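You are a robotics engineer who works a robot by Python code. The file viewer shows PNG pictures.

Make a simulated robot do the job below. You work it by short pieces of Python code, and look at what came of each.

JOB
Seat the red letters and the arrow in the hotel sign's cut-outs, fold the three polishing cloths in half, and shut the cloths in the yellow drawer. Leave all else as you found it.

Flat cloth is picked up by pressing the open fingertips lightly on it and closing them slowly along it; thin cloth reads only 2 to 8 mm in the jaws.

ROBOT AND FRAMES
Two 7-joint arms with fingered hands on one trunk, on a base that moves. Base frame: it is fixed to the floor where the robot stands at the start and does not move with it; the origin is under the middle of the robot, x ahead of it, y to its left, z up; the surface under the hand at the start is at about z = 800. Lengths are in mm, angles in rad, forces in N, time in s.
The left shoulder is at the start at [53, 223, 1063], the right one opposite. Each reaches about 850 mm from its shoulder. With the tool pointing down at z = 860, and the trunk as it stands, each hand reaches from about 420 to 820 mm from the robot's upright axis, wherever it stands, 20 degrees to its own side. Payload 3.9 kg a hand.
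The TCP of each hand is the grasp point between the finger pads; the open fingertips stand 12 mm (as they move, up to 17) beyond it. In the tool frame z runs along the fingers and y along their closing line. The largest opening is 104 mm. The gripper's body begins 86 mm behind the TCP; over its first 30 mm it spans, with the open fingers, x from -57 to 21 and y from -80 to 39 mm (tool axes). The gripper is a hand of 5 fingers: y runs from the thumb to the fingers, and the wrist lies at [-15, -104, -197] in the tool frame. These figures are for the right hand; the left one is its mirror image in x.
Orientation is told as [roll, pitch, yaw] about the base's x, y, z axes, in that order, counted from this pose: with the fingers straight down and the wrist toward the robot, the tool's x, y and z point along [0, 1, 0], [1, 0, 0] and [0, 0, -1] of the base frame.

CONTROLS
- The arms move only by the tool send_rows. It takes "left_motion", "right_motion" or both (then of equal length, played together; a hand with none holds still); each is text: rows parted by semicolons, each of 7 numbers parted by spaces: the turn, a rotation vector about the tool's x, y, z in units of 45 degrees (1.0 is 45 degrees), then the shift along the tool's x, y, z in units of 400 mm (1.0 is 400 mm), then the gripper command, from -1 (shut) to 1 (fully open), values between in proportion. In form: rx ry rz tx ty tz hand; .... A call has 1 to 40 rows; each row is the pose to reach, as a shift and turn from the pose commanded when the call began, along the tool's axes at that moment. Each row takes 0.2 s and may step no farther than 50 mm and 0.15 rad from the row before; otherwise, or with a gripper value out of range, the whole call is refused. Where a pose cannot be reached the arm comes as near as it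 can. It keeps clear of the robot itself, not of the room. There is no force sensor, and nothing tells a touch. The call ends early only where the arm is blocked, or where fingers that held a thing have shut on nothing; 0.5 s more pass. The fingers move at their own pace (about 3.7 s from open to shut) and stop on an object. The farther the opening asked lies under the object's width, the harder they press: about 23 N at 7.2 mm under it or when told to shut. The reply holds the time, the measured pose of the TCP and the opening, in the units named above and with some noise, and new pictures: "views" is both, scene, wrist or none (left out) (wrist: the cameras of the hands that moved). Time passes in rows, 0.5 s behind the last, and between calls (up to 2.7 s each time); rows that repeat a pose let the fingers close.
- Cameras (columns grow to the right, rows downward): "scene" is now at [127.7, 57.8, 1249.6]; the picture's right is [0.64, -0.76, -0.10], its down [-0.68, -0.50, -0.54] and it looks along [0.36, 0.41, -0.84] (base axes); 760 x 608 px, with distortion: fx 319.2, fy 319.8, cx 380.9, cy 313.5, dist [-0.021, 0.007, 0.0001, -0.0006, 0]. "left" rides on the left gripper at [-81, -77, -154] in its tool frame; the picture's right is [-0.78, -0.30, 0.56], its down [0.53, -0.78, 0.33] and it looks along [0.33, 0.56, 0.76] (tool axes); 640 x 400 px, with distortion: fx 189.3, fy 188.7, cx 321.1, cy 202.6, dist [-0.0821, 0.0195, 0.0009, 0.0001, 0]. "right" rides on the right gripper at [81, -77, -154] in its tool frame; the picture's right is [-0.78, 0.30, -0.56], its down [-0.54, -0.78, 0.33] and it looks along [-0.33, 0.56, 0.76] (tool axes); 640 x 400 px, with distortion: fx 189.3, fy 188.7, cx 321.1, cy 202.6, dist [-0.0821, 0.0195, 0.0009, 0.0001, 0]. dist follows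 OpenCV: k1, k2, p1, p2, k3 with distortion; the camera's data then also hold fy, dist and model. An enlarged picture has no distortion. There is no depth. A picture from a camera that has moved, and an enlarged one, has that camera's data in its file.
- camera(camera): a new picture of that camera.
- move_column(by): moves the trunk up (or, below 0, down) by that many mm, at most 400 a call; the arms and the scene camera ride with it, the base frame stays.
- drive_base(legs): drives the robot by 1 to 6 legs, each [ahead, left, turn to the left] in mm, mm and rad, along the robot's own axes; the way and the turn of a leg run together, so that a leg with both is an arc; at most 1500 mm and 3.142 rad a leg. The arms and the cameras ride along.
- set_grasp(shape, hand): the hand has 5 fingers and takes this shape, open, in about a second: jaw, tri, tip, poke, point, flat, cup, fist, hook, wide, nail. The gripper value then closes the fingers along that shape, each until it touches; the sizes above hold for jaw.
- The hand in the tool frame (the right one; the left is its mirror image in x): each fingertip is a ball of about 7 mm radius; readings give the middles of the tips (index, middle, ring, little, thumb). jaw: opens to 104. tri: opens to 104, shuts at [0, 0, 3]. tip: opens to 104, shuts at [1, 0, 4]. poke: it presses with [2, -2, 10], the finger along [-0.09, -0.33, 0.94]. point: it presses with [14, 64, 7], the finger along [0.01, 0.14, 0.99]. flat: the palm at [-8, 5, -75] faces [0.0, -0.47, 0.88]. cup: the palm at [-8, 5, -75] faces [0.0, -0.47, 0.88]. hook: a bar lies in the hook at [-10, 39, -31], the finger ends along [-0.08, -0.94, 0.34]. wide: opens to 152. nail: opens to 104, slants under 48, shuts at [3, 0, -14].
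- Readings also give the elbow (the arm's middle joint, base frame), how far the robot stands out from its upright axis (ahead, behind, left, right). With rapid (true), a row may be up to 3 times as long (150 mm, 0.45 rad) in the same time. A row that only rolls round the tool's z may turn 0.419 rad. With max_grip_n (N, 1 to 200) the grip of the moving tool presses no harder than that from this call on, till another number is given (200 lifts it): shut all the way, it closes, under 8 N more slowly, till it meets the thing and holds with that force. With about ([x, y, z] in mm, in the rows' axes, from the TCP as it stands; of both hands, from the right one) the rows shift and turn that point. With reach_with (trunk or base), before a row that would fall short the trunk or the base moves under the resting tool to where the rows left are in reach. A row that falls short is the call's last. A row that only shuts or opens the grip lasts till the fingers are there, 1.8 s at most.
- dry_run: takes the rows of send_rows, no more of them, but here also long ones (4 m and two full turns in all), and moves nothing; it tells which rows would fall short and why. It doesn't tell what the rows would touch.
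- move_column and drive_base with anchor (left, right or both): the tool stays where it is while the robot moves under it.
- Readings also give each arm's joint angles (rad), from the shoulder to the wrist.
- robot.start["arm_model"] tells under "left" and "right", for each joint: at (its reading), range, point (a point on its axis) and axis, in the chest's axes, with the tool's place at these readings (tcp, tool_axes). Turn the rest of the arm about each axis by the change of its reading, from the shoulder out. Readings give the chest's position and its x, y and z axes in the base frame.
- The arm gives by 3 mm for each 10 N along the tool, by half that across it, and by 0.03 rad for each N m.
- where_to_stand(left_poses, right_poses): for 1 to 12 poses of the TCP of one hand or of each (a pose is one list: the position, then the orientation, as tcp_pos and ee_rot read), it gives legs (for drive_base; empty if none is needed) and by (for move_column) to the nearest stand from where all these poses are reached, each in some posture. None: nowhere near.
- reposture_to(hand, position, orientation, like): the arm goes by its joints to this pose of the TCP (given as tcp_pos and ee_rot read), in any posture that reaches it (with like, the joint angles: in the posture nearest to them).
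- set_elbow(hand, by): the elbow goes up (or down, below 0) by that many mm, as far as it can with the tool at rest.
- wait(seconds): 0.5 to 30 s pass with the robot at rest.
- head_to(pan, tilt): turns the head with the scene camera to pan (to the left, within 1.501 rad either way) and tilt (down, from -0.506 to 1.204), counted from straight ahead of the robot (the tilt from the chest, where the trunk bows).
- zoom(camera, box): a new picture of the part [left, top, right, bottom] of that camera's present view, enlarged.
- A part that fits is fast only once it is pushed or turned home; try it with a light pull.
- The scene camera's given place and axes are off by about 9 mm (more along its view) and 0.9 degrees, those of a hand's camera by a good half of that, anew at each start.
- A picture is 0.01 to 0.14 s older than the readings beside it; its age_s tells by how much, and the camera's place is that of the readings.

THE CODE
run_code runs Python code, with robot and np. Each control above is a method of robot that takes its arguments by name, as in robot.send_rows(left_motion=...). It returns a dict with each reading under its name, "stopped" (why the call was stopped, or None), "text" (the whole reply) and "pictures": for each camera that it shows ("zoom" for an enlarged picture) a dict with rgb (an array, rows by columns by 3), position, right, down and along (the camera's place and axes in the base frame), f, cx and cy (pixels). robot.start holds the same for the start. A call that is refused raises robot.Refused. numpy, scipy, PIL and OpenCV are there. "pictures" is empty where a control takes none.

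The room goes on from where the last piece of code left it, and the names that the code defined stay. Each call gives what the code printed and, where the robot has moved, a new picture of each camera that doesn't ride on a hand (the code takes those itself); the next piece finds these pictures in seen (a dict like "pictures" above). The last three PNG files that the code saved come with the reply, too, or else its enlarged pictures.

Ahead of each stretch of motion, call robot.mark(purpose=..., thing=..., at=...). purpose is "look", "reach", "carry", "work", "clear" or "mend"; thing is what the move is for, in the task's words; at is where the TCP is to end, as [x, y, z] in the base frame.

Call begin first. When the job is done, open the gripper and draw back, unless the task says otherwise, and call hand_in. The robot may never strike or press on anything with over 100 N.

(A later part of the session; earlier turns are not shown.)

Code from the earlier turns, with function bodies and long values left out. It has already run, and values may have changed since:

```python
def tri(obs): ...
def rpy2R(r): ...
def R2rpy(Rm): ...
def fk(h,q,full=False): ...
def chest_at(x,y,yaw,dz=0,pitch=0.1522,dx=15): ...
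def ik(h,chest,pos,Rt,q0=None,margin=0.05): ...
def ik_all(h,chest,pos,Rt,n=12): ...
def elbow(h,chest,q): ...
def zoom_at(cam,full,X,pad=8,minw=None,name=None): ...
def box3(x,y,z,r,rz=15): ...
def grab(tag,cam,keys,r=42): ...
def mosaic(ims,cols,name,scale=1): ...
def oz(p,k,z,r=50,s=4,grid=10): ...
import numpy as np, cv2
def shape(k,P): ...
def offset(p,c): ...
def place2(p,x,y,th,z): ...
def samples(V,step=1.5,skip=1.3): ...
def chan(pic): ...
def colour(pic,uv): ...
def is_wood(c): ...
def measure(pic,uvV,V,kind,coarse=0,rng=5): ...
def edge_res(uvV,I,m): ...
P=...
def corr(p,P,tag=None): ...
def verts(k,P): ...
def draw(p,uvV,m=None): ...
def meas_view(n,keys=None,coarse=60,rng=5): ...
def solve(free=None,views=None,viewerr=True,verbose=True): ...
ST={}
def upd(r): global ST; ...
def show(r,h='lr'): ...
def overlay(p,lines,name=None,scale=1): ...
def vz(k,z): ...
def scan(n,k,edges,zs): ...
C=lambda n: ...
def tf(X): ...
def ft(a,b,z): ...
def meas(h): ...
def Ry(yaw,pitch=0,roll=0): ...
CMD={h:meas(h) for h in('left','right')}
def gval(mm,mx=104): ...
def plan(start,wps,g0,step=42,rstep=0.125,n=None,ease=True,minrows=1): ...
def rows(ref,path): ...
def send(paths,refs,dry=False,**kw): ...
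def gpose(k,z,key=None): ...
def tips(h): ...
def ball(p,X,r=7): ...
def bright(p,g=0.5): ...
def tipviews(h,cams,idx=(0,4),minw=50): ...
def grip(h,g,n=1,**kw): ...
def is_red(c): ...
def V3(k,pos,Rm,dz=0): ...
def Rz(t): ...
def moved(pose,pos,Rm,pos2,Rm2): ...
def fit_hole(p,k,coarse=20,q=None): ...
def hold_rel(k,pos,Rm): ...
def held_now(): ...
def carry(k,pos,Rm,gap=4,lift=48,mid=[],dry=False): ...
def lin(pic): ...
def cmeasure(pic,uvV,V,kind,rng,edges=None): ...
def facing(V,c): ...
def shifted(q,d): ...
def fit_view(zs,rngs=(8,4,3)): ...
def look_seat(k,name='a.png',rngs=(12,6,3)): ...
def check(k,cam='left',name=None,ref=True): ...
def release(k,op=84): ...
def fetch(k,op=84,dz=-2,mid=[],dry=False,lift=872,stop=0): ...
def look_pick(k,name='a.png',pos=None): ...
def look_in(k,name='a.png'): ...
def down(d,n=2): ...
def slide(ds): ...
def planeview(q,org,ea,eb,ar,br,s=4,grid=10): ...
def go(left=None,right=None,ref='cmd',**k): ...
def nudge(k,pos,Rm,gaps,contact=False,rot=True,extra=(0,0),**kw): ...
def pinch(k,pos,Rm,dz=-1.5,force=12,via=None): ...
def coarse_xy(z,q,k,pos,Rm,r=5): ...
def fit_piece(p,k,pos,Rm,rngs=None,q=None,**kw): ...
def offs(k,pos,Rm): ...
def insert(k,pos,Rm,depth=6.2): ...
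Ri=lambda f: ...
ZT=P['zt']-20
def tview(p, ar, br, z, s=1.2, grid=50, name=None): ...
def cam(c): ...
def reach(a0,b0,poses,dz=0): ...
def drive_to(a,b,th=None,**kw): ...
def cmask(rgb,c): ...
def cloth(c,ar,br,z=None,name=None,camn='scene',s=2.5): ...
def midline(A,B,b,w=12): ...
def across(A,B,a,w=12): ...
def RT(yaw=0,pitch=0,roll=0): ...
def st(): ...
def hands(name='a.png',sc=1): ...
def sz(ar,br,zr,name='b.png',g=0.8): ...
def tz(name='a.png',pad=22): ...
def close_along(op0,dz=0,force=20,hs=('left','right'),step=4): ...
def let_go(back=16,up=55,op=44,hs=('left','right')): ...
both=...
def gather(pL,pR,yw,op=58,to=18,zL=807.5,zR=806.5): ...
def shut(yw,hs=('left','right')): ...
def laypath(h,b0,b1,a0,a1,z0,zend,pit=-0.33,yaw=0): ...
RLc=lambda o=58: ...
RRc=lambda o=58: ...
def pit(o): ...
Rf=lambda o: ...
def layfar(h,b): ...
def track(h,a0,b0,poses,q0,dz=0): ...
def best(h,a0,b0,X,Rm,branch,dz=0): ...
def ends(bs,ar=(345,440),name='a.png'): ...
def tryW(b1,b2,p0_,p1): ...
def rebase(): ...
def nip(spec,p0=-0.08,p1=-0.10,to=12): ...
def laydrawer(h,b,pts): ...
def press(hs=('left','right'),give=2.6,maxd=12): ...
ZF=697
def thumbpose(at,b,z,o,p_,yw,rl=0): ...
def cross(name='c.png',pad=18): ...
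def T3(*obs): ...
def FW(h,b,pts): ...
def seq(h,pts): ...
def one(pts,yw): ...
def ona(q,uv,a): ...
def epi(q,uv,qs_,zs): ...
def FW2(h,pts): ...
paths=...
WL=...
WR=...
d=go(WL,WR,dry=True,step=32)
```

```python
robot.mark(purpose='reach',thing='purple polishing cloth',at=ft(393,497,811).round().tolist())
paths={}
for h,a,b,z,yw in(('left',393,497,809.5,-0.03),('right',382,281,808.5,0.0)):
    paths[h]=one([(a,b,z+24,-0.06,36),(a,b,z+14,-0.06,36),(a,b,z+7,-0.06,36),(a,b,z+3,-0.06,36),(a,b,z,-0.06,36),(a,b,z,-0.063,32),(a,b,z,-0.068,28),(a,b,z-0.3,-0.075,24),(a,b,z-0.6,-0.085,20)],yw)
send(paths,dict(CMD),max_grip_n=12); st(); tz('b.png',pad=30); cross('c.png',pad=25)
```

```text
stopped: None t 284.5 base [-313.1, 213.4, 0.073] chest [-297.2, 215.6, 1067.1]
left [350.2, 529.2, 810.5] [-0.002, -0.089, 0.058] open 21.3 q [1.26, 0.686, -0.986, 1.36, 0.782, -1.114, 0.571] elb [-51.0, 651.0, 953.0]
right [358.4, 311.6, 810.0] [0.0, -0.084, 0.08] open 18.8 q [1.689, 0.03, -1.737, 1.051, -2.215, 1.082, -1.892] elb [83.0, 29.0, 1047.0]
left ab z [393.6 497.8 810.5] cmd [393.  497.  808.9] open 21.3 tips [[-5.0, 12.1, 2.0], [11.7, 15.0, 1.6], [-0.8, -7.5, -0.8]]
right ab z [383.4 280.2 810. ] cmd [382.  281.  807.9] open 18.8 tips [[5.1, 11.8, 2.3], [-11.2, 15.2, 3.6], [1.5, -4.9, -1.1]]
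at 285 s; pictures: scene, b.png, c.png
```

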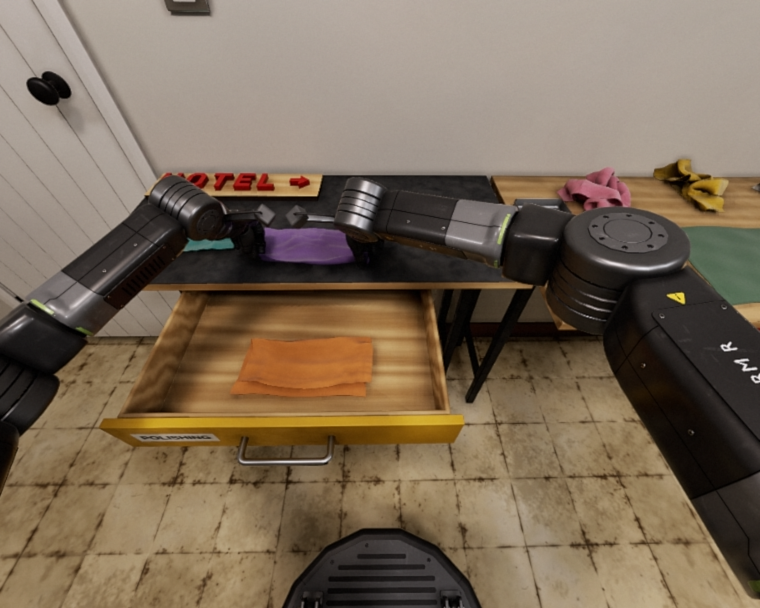

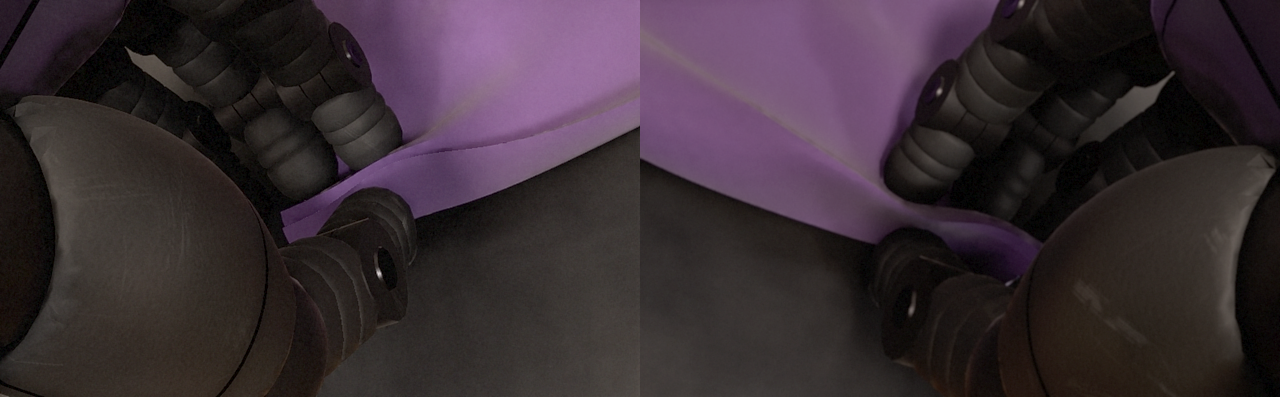

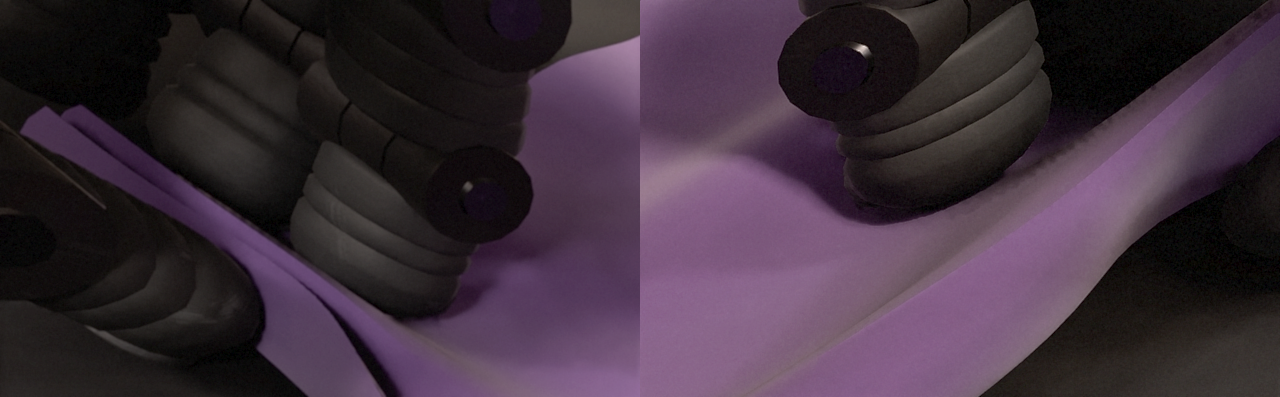

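```python
r=send({'left':one([(393,497,809.5,-0.1,None)],-0.03),'right':one([(382,281,808.5,-0.1,None)],0.0)},dict(CMD),max_grip_n=12); st()
if not r['stopped'] and min(ST['left_opening'],ST['right_opening'])>3:
    robot.mark(purpose='carry',thing='purple polishing cloth',at=ft(275,497,875).round().tolist())
    WL=FW2('left',[(391,497,832,-0.09),(366,497,895,-0.06),(310,497,936,-0.04),(279,497,912,-0.03),(275,497,875,-0.03)])
    WR=[(ft(381,281,832),RT(0.005,-0.09),-1)]+FW2('right',[(360,281,895,-0.06),(308,281,936,-0.04),(279,281,912,-0.03),(275,281,875,-0.03)])
    d=go(WL,WR,dry=True,step=28)
    if 'every row' in d['text']:
        go(WL,WR,step=28); st()
        boxL=[ft(a,b,z) for a in(245,305) for b in(450,530) for z in(735,870)]; boxR=[ft(a,b,z) for a in(245,305) for b in(245,325) for z in(735,870)]
        Z={k+c:corr(zoom_at(c,cam(c),bx,pad=2),P) for k,bx in(('L',boxL),('R',boxR)) for c in('left','right')}
        mosaic([bright(Z[k],0.8)['rgb'] for k in('Lleft','Rright','Lright','Rleft')],2,'a.png'); qs=sz((245,305),(250,530),(725,880),'b.png',g=0.7)
```

```text
stopped: None t 286.3 base [-313.3, 213.4, 0.073] chest [-298.5, 215.5, 1067.1]
left [348.7, 529.0, 811.4] [-0.004, -0.101, 0.059] open 11.2 q [1.253, 0.691, -0.983, 1.372, 0.771, -1.105, 0.581] elb [-53.0, 653.0, 952.0]
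right [356.5, 312.5, 813.1] [-0.004, -0.093, 0.082] open 4.2 q [1.695, 0.03, -1.738, 1.059, -2.222, 1.087, -1.883] elb [82.0, 29.0, 1049.0]
left ab z [392.1 497.7 811.4] cmd [393.  497.  809.5] open 11.2 tips [[-5.9, 9.8, 3.3], [10.5, 9.7, 3.1], [-1.3, -6.4, 1.2]]
right ab z [381.6 281.3 813.1] cmd [382.  281.  808.5] open 4.2 tips [[6.1, 8.2, 3.9], [-11.0, 7.7, 4.2], [-0.9, -13.0, 3.3]]
every row is in reach
left fingertips at the last pose, as now bent (base frame): [[242.0, 513.0, 872.0], [241.0, 530.0, 872.0], [238.0, 546.0, 875.0], [239.0, 562.0, 887.0], [226.0, 517.0, 874.0]]
right fingertips at the last pose, as now bent (base frame): [[257.0, 310.0, 871.0], [259.0, 293.0, 870.0], [260.0, 276.0, 874.0], [263.0, 261.0, 887.0], [238.0, 301.0, 870.0]]
stopped: None t 289.0 base [-313.2, 213.4, 0.073] chest [-297.6, 215.8, 1067.9]
left [232.0, 518.7, 875.2] [-0.007, -0.024, 0.063] open 7.3 q [1.241, 0.929, -0.906, 1.873, 0.902, -1.412, 0.763] elb [-106.0, 706.0, 977.0]
right [250.8, 303.3, 875.2] [-0.005, -0.03, 0.113] open 0.0 q [1.824, 0.183, -1.672, 1.56, -2.142, 1.36, -1.71] elb [82.0, -21.0, 1094.0]
left ab z [275.  497.3 875.2] cmd [275. 497. 875.] open 7.3 tips [[-5.9, 9.8, 3.3], [11.4, 8.1, 2.9], [-1.6, -5.1, 1.4]]
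right ab z [275.5 281.1 875.2] cmd [275. 281. 875.] open 0.0 tips [[4.7, 2.9, 4.3], [-11.9, 3.9, 5.1], [-1.0, -10.9, 4.4]]
at 290 s; pictures: scene, a.png, b.png
```

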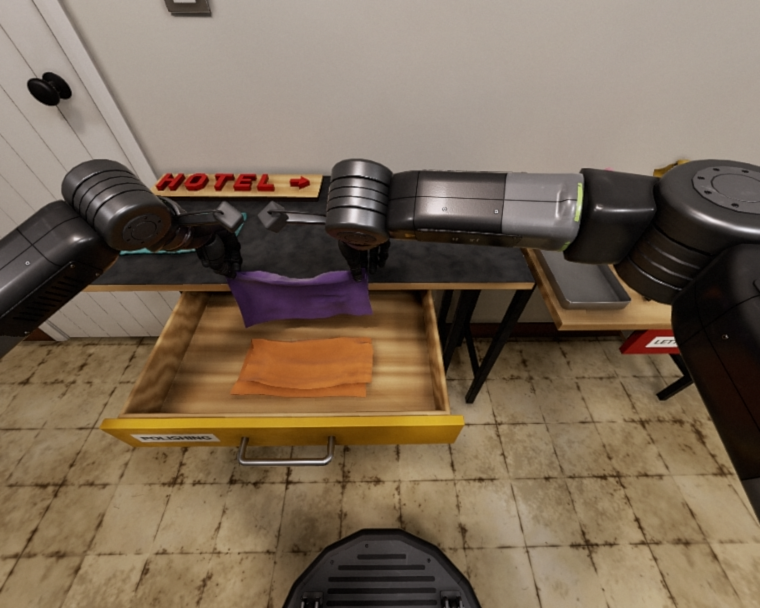

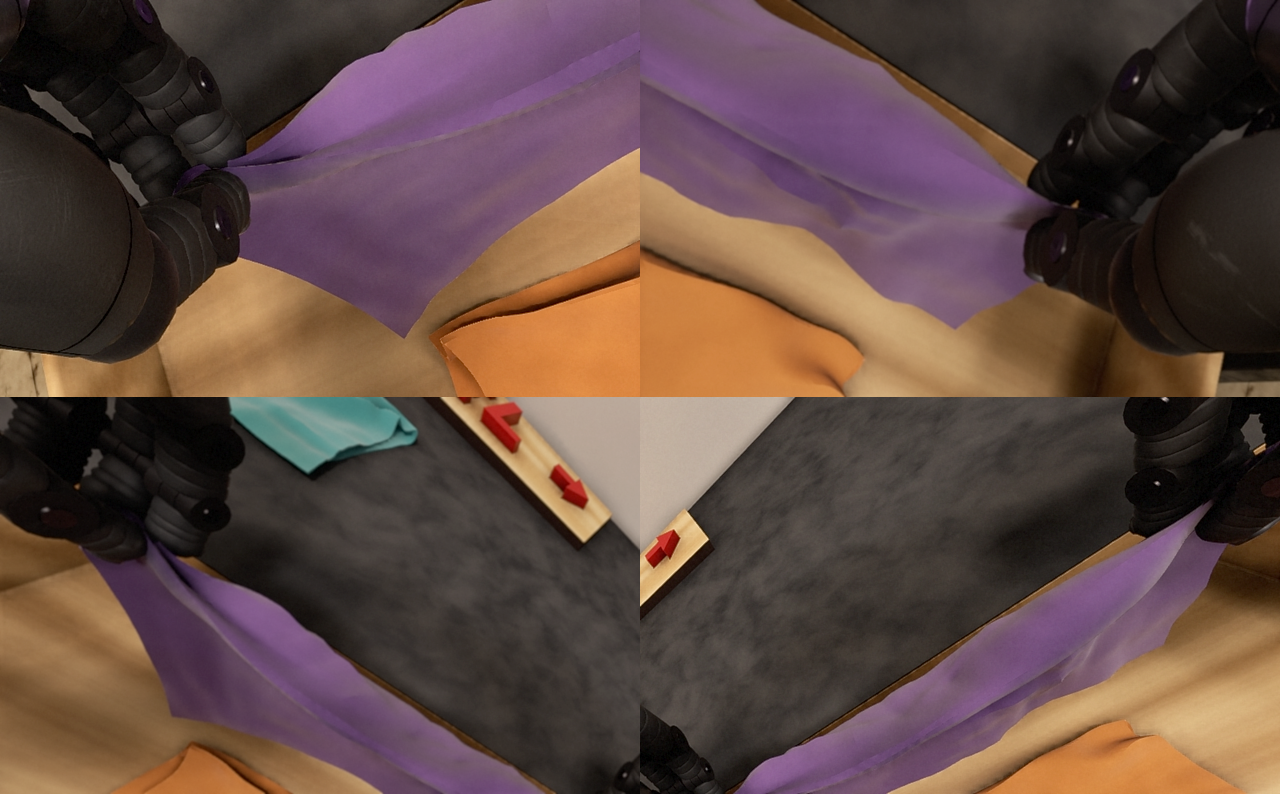

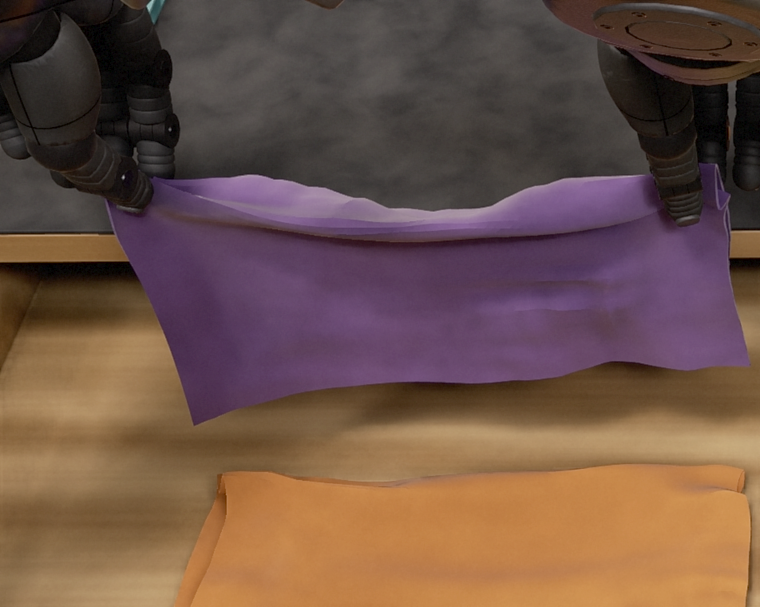

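```python
print(T3((qs,(194,424)),(Z['Lleft'],(404,337)),(Z['Lright'],(172,319))),T3((qs,(749,366)),(Z['Rright'],(317,329)),(Z['Rleft'],(523,248))))
WL=FW2('left',[(296,497,842,-0.02),(297,497,822,-0.03),(262,497,806,-0.05),(212,497,764,-0.09),(170,497,732,-0.13),(152,497,722,-0.15)])
WR=FW2('right',[(294,281,838,-0.02),(294,281,816,-0.03),(260,281,800,-0.05),(212,281,761,-0.09),(172,281,731,-0.13),(154,281,722,-0.15)])
d=go(WL,WR,dry=True,step=24)
```

```text
(array([252., 507., 747.]), [0.3, 1.9, 1.7]) (array([266., 253., 770.]), [0.5, 1.8, 1.9])
every row is in reach
left fingertips at the last pose, as now bent (base frame): [[120.0, 502.0, 721.0], [117.0, 519.0, 720.0], [112.0, 535.0, 723.0], [112.0, 550.0, 735.0], [104.0, 506.0, 720.0]]
right fingertips at the last pose, as now bent (base frame): [[133.0, 299.0, 719.0], [136.0, 282.0, 718.0], [132.0, 265.0, 721.0], [135.0, 251.0, 734.0], [120.0, 291.0, 717.0]]
at 290 s; pictures: scene
```

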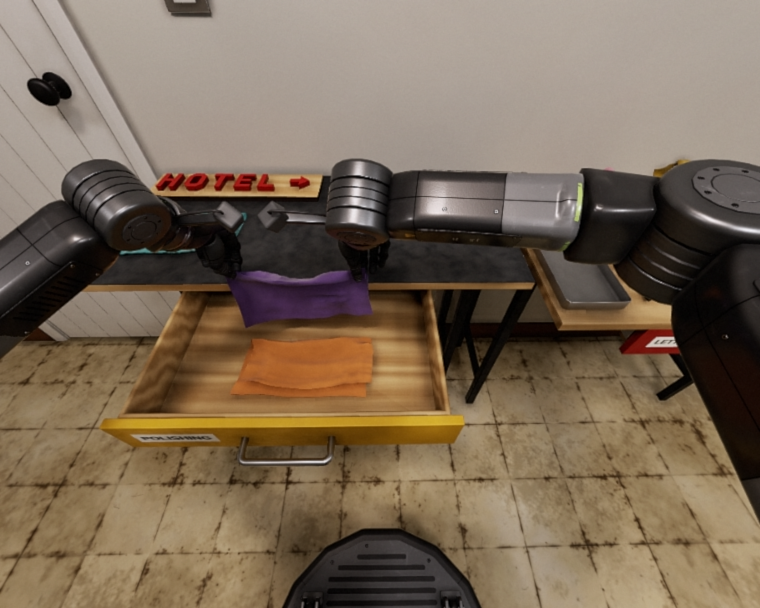

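```python
robot.mark(purpose='carry',thing='purple polishing cloth',at=ft(144,497,724).round().tolist())
WL=FW2('left',[(295,497,846,-0.02),(296,497,823,-0.03),(247,497,812,-0.05),(200,497,769,-0.08),(161,497,734,-0.11),(144,497,724,-0.12)])
WR=FW2('right',[(290,280,838,-0.02),(290,280,807,-0.03),(245,280,795,-0.05),(202,280,761,-0.08),(165,280,732,-0.11),(149,280,724,-0.12)])
d=go(WL,WR,dry=True,step=22)
if 'every row' in d['text']:
    go(WL,WR,step=22); st(); both((100,310),(230,550),'a.png',z=ZF+6); qs=sz((100,290),(240,540),(697,730),'b.png',g=0.7); hands('c.png')
```

```text
every row is in reach
left fingertips at the last pose, as now bent (base frame): [[112.0, 501.0, 722.0], [109.0, 518.0, 722.0], [104.0, 534.0, 725.0], [104.0, 549.0, 737.0], [96.0, 505.0, 722.0]]
right fingertips at the last pose, as now bent (base frame): [[128.0, 297.0, 720.0], [131.0, 280.0, 720.0], [127.0, 264.0, 723.0], [130.0, 249.0, 736.0], [115.0, 290.0, 719.0]]
stopped: None t 293.6 base [-313.2, 213.4, 0.073] chest [-298.4, 215.9, 1067.3]
left [100.7, 506.3, 724.2] [-0.007, -0.117, 0.063] open 7.3 q [0.693, 1.197, -1.014, 2.278, 0.337, -1.096, 1.208] elb [-221.0, 743.0, 951.0]
right [124.4, 291.6, 724.4] [0.002, -0.117, 0.106] open 0.0 q [1.562, 0.161, -1.93, 1.932, -2.606, 1.517, -1.192] elb [79.0, -16.0, 1003.0]
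left ab z [143.1 496.  724.2] cmd [144. 497. 724.] open 7.3 tips [[-5.9, 9.8, 3.3], [11.4, 8.1, 2.9], [-1.0, -4.5, 0.2]]
right ab z [148.6 280.1 724.4] cmd [149. 280. 724.] open 0.0 tips [[4.7, 2.9, 4.3], [-12.0, 3.9, 6.2], [-1.0, -10.9, 4.4]]
at 294 s; pictures: scene, a.png, b.png, c.png
```

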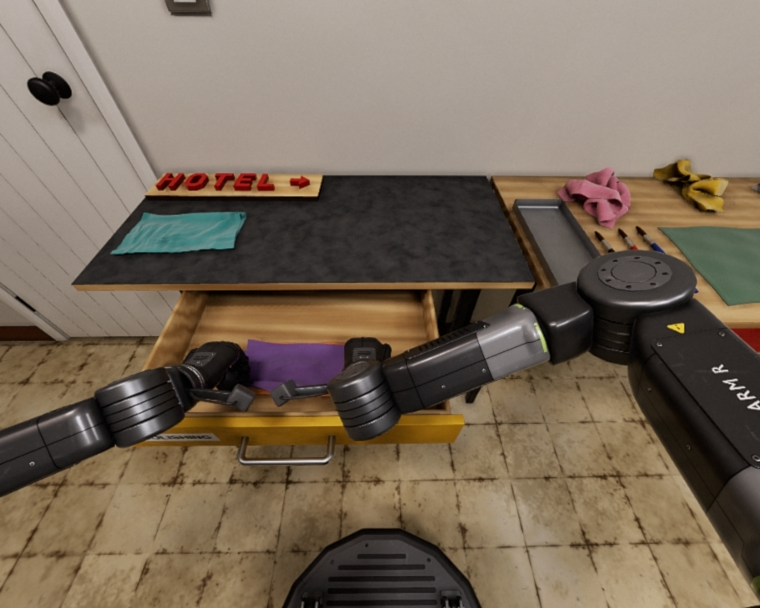

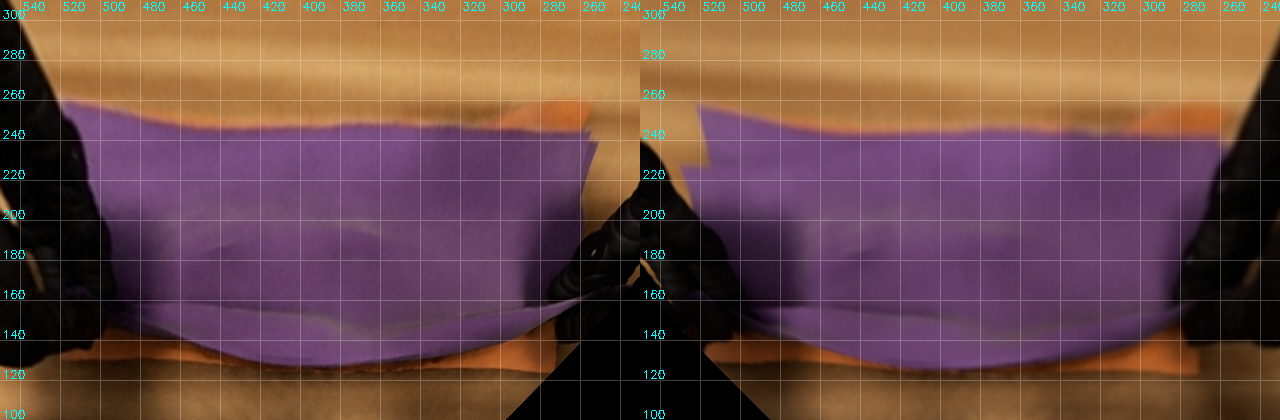

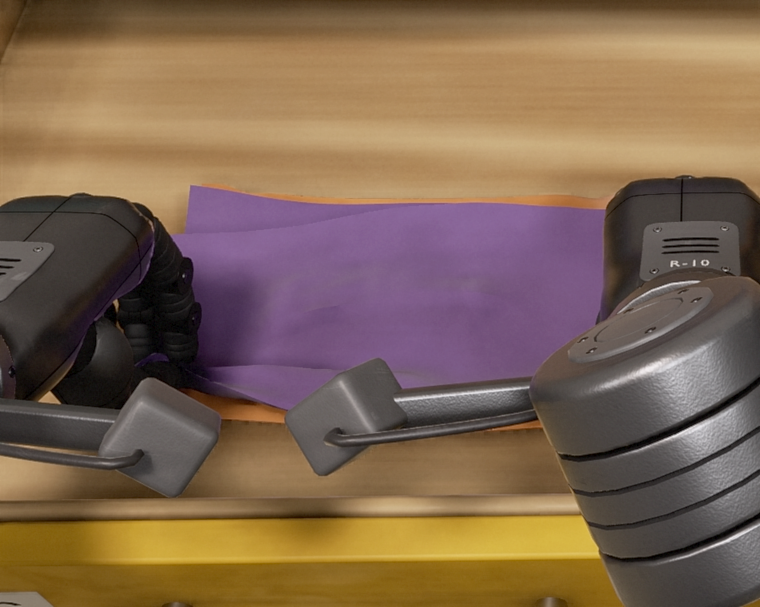

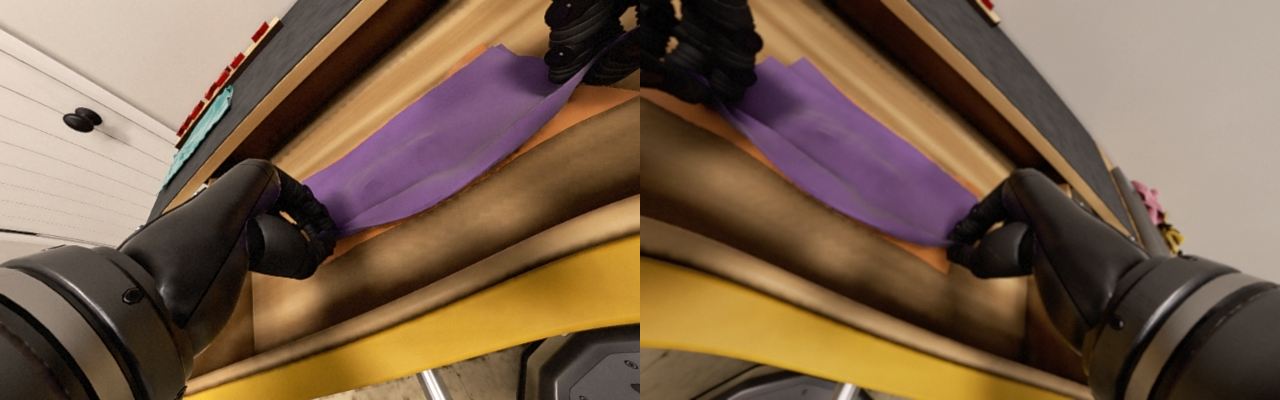

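```python
robot.mark(purpose='clear',thing='purple polishing cloth',at=ft(160,497,775).round().tolist())
paths={'left':seq('left',[(143,497,719,-0.1,None),(143,497,718,-0.08,16),(145,497,718,-0.06,28),(149,497,719,-0.05,38),(152,497,730,-0.04,40),(156,497,752,-0.03,40),(160,497,775,-0.03,40)]),
       'right':seq('right',[(148,280,720,-0.1,None),(148,280,720,-0.08,16),(148,280,721,-0.06,28),(149,280,724,-0.05,38),(152,280,734,-0.04,40),(156,280,754,-0.03,40),(160,280,775,-0.03,40)])}
d=send(paths,dict(CMD),dry=True)
if 'every row' in d['text']:
    send(paths,dict(CMD),max_grip_n=12); st(); both((100,310),(230,550),'a.png',z=ZF+6); qs=sz((100,290),(240,540),(697,730),'b.png',g=0.7); hands('c.png')
```

```text
every row is in reach
left fingertips at the last pose, as now bent (base frame): [[128.0, 503.0, 772.0], [125.0, 520.0, 772.0], [120.0, 536.0, 775.0], [121.0, 551.0, 787.0], [112.0, 507.0, 775.0]]
right fingertips at the last pose, as now bent (base frame): [[138.0, 298.0, 771.0], [141.0, 281.0, 769.0], [138.0, 265.0, 774.0], [142.0, 250.0, 787.0], [125.0, 291.0, 771.0]]
stopped: None t 295.5 base [-313.2, 213.4, 0.073] chest [-298.0, 215.9, 1067.0]
left [116.6, 507.8, 775.1] [-0.007, -0.023, 0.059] open 40.3 q [0.899, 1.18, -0.974, 2.26, 0.665, -1.239, 1.056] elb [-196.0, 743.0, 966.0]
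right [135.7, 293.2, 775.2] [0.0, -0.03, 0.106] open 38.1 q [1.665, 0.194, -1.81, 1.927, -2.386, 1.499, -1.318] elb [83.0, -25.0, 1037.0]
left ab z [159.  496.1 775.1] cmd [160. 497. 775.] open 40.3 tips [[-5.9, 27.0, 3.9], [10.9, 26.8, 3.7], [0.1, -27.1, 2.9]]
right ab z [160.  280.7 775.2] cmd [160. 280. 775.] open 38.1 tips [[6.5, 27.5, 4.6], [-10.7, 26.7, 3.6], [-0.5, -27.0, 2.9]]
at 296 s; pictures: scene, a.png, b.png, c.png
```

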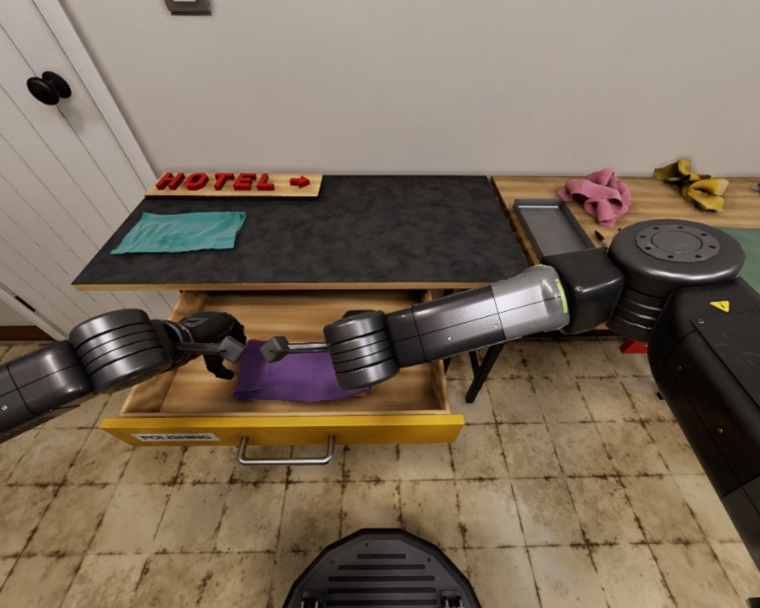

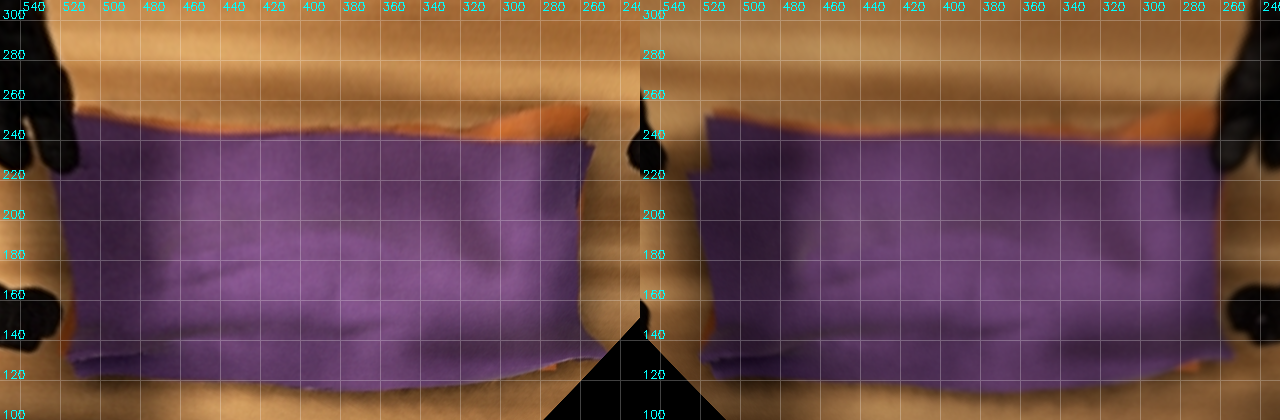

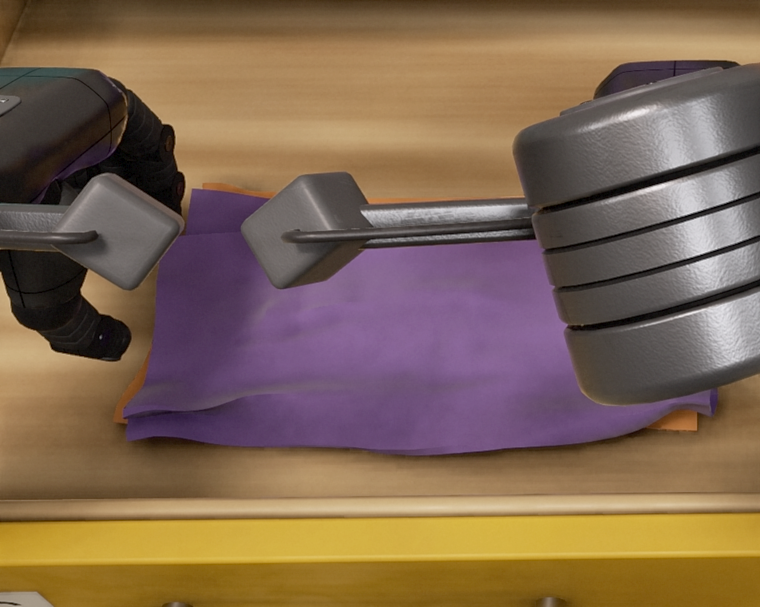

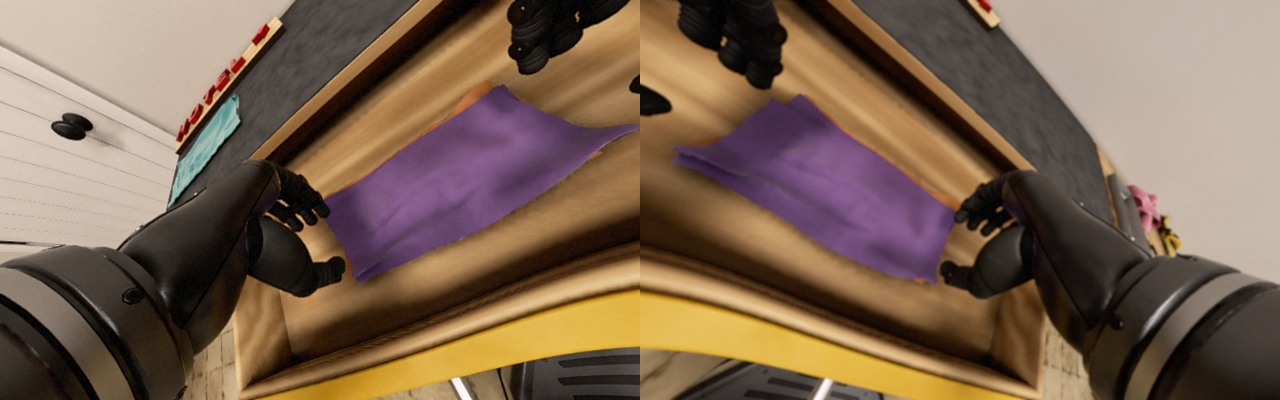

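```python
qs=sz((380,600),(540,840),(800,810),'b.png',g=0.8)
tview(qs,(370,630),(530,850),ZT+3,3,20,name='a.png')
print({k:ST[k] for k in ST if 'stands' in k or 'out' in k})
def emu(stand,W):
    x,y,h=ST['robot x, y, heading']; d=np.r_[x,y,0]-ft(stand[0],stand[1],0)
    return [(p+d,Rm,g) for p,Rm,g in W]
for stand in((-180,620),(-200,600),(-215,600)):
    WL=[(ft(200,497,860),RT(-0.03,-0.03),gval(44))]+emu(stand,[(ft(500,800,880),RT(-0.03,-0.02),gval(44)),(ft(540,800,840),RT(-0.03,-0.02),gval(44)),(ft(540,800,808),RT(-0.03,-0.02),gval(44))])
    WR=[(ft(200,280,860),RT(0.03,-0.03),gval(44))]+emu(stand,[(ft(500,582,880),RT(0.03,-0.02),gval(44)),(ft(540,582,840),RT(0.03,-0.02),gval(44)),(ft(540,582,808),RT(0.03,-0.02),gval(44))])
    print(stand); d=go(WL,WR,dry=True)
```

```text
{'stands out': [520.0, 420.0, 600.0, 330.0], "left joints allow a turn about the tool's z of": [3.84, -1.92], "right joints allow a turn about the tool's z of": [4.887, -1.222]}
(-180, 620)
every row is in reach
left fingertips at the last pose, as now bent (base frame): [[416.0, 450.0, 804.0], [415.0, 467.0, 804.0], [414.0, 483.0, 808.0], [415.0, 498.0, 820.0], [361.0, 453.0, 804.0]]
right fingertips at the last pose, as now bent (base frame): [[434.0, 244.0, 804.0], [435.0, 227.0, 804.0], [437.0, 210.0, 808.0], [442.0, 196.0, 820.0], [381.0, 232.0, 804.0]]
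(-200, 600)
every row is in reach
left fingertips at the last pose, as now bent (base frame): [[434.0, 472.0, 804.0], [433.0, 489.0, 804.0], [432.0, 505.0, 808.0], [433.0, 520.0, 820.0], [379.0, 474.0, 804.0]]
right fingertips at the last pose, as now bent (base frame): [[452.0, 266.0, 804.0], [454.0, 249.0, 804.0], [456.0, 232.0, 808.0], [460.0, 217.0, 820.0], [399.0, 254.0, 804.0]]
(-215, 600)
every row is in reach
left fingertips at the last pose, as now bent (base frame): [[449.0, 473.0, 804.0], [448.0, 490.0, 804.0], [447.0, 506.0, 808.0], [448.0, 521.0, 820.0], [394.0, 476.0, 804.0]]
right fingertips at the last pose, as now bent (base frame): [[467.0, 267.0, 804.0], [469.0, 250.0, 804.0], [471.0, 233.0, 808.0], [475.0, 218.0, 820.0], [414.0, 255.0, 804.0]]
at 296 s; pictures: scene, b.png, a.png
```

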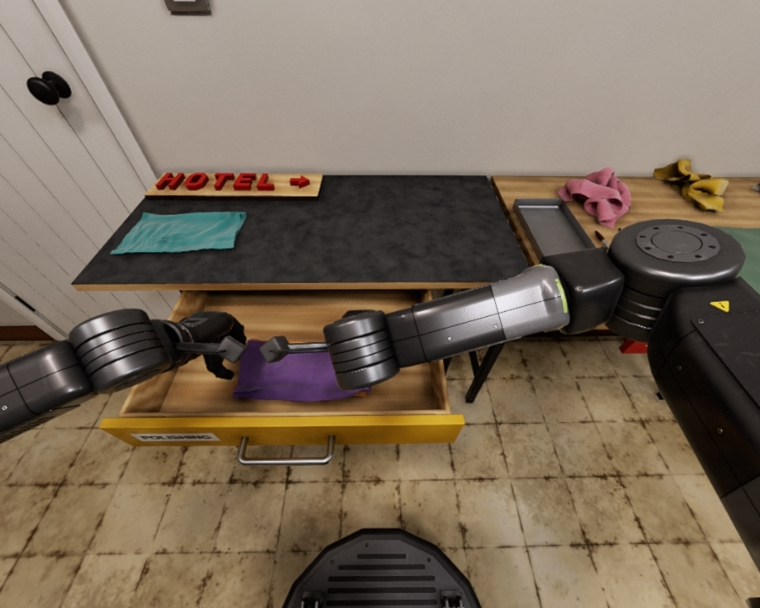

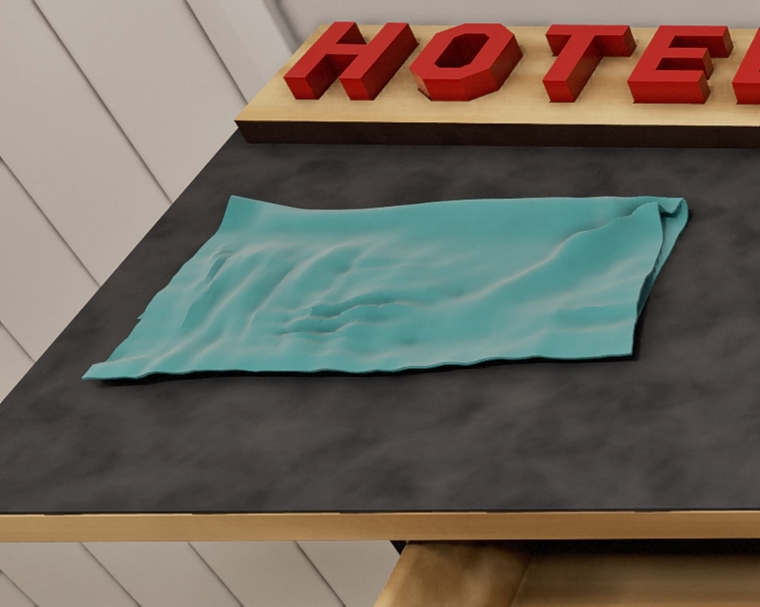

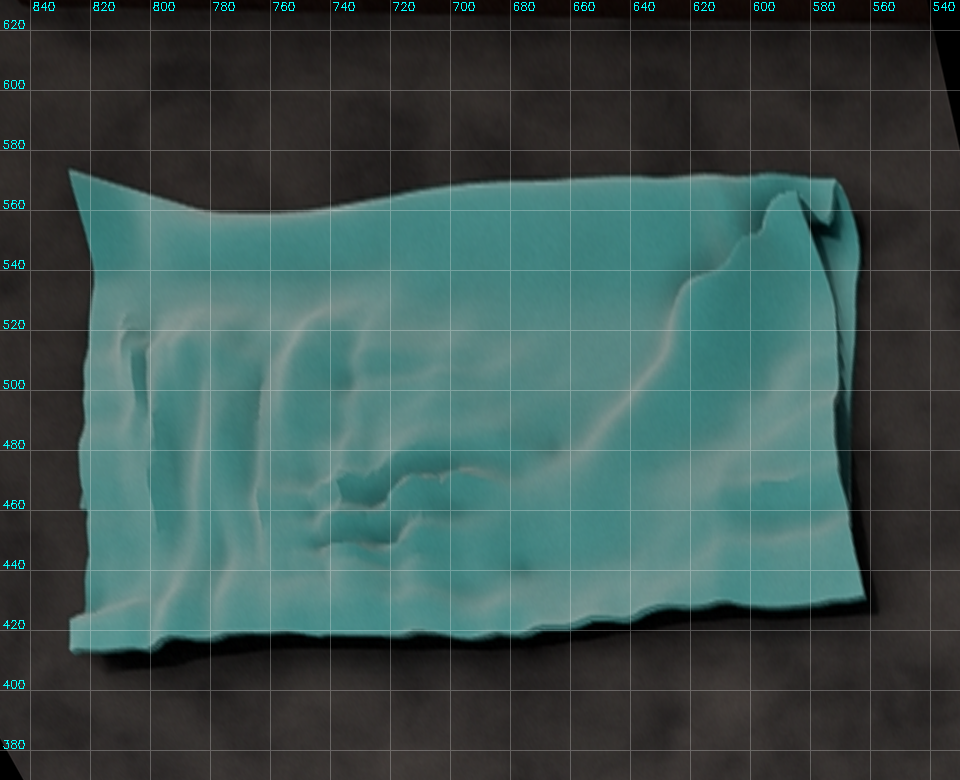

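```python
robot.mark(purpose='reach',thing='teal polishing cloth',at=ft(505,800,868).round().tolist())
stand=(-215,600)
WL=[(ft(190,492,830),RT(-0.03,-0.03),gval(44)),(ft(290,470,866),RT(-0.03,-0.02),gval(46))]+emu(stand,[(ft(505,800,868),RT(-0.04,-0.02),gval(46))])
WR=[(ft(190,274,830),RT(0.03,-0.03),gval(44)),(ft(290,251,866),RT(0.03,-0.02),gval(46))]+emu(stand,[(ft(505,582,868),RT(0.02,-0.02),gval(46))])
d=go(WL,WR,dry=True)
if 'every row' in d['text']:
    go(WL,WR); r=drive_to(*stand); st()
    both((380,630),(530,850),'a.png',z=ZT+3)
```

```text
every row is in reach
left fingertips at the last pose, as now bent (base frame): [[415.0, 470.0, 864.0], [414.0, 487.0, 864.0], [413.0, 503.0, 868.0], [414.0, 518.0, 880.0], [359.0, 473.0, 864.0]]
right fingertips at the last pose, as now bent (base frame): [[432.0, 264.0, 864.0], [434.0, 247.0, 864.0], [436.0, 230.0, 868.0], [440.0, 215.0, 880.0], [379.0, 253.0, 864.0]]
stopped: None t 297.8 base [-313.2, 213.4, 0.073] chest [-296.4, 215.3, 1068.2]
left [387.0, 474.8, 867.7] [-0.003, -0.018, 0.047] open 45.9 q [1.443, 0.471, -0.991, 1.127, 0.827, -1.258, 0.501] elb [3.0, 594.0, 991.0]
right [406.0, 254.7, 867.7] [-0.007, -0.018, 0.101] open 43.7 q [1.758, 0.077, -1.639, 0.862, -2.005, 1.084, -2.253] elb [83.0, 14.0, 1073.0]
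stopped: None t 300.7 base [-265.2, 576.7, 0.084] chest [-246.5, 577.9, 1068.2]
left [435.5, 841.5, 866.8] [-0.004, -0.017, 0.054] open 45.9 q [1.442, 0.471, -0.991, 1.127, 0.826, -1.257, 0.503] elb [50.0, 958.0, 990.0]
right [455.5, 622.4, 866.7] [-0.004, -0.017, 0.105] open 43.7 q [1.756, 0.077, -1.639, 0.862, -2.007, 1.082, -2.248] elb [135.0, 378.0, 1072.0]
stand [-215.58  597.03    0.  ]
left ab z [505.  801.7 866.8] cmd [505.2 800.4 867.1] open 45.9 tips [[-5.2, 28.4, 4.4], [10.9, 30.0, 4.3], [-0.4, -30.0, 3.3]]
right ab z [506.4 581.7 866.7] cmd [506.3 583.3 867. ] open 43.7 tips [[5.9, 28.9, 3.9], [-11.1, 29.6, 4.6], [-0.2, -30.8, 2.5]]
at 301 s; pictures: scene, a.png
```

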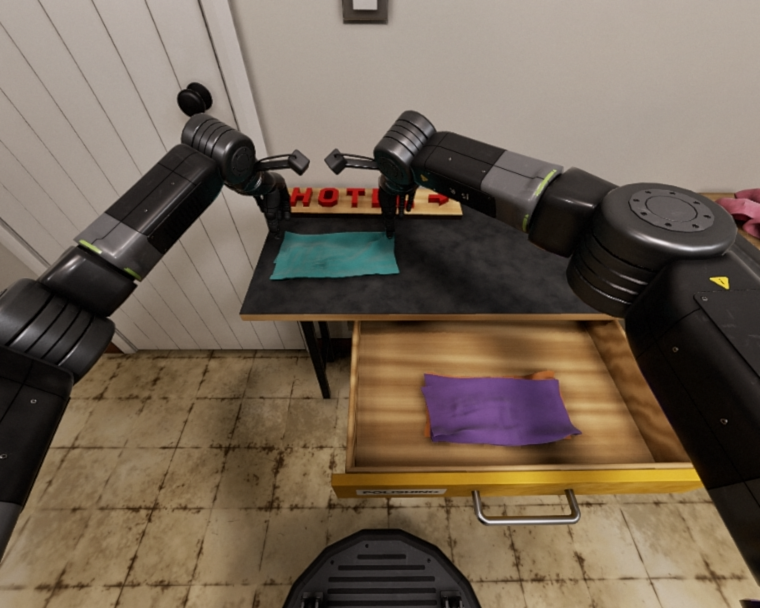

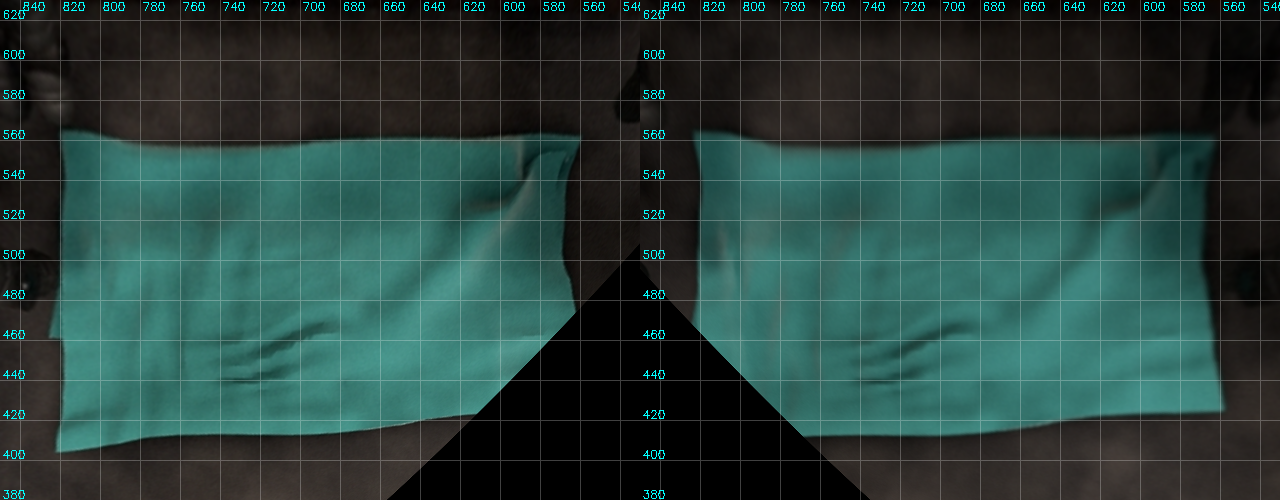

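```python
robot.mark(purpose='reach',thing='teal polishing cloth',at=ft(538,799,811).round().tolist())
paths={}
for h,a,b,z,yw in(('left',538,799,809.7,-0.04),('right',540,584,808.8,0.02)):
    paths[h]=one([(a-18,b,z+48,-0.02,44),(a-4,b,z+30,-0.02,44),(a,b,z+16,-0.02,44),(a,b,z+7,-0.02,44),(a,b,z+3,-0.02,44),(a,b,z,-0.02,44),(a,b,z,-0.021,40),(a,b,z,-0.023,36),(a,b,z,-0.026,32),(a,b,z-0.3,-0.032,28),(a,b,z-0.8,-0.045,24)],yw)
d=send(paths,dict(CMD),dry=True)
if 'every row' in d['text']:
    send(paths,dict(CMD),max_grip_n=12); st(); tz('b.png',pad=30); cross('c.png',pad=25); both((380,600),(530,850),'a.png',z=ZT+3)
```

```text
every row is in reach
left fingertips at the last pose, as now bent (base frame): [[497.0, 837.0, 806.0], [497.0, 855.0, 806.0], [497.0, 871.0, 810.0], [497.0, 886.0, 822.0], [438.0, 841.0, 805.0]]
right fingertips at the last pose, as now bent (base frame): [[517.0, 634.0, 805.0], [520.0, 617.0, 805.0], [521.0, 600.0, 809.0], [524.0, 585.0, 821.0], [459.0, 622.0, 803.0]]
stopped: None t 303.3 base [-265.1, 576.7, 0.084] chest [-247.3, 577.3, 1068.1]
left [469.1, 840.6, 810.8] [-0.007, -0.04, 0.042] open 22.7 q [1.4, 0.365, -0.993, 0.881, 0.796, -1.063, 0.403] elb [62.0, 927.0, 974.0]
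right [489.3, 625.0, 809.6] [-0.004, -0.037, 0.098] open 23.0 q [1.642, -0.093, -1.642, 0.476, -1.986, 0.911, -2.421] elb [125.0, 433.0, 1035.0]
left ab z [538.4 798.  810.8] cmd [538.  799.  808.9] open 22.7 tips [[-7.0, 14.8, 2.6], [11.0, 15.7, 2.9], [-2.0, -7.7, -0.9]]
right ab z [540.3 581.5 809.6] cmd [540. 584. 808.] open 23.0 tips [[5.7, 12.3, 2.5], [-10.4, 15.7, 2.5], [0.7, -7.9, -1.0]]
at 304 s; pictures: scene, b.png, c.png, a.png
```

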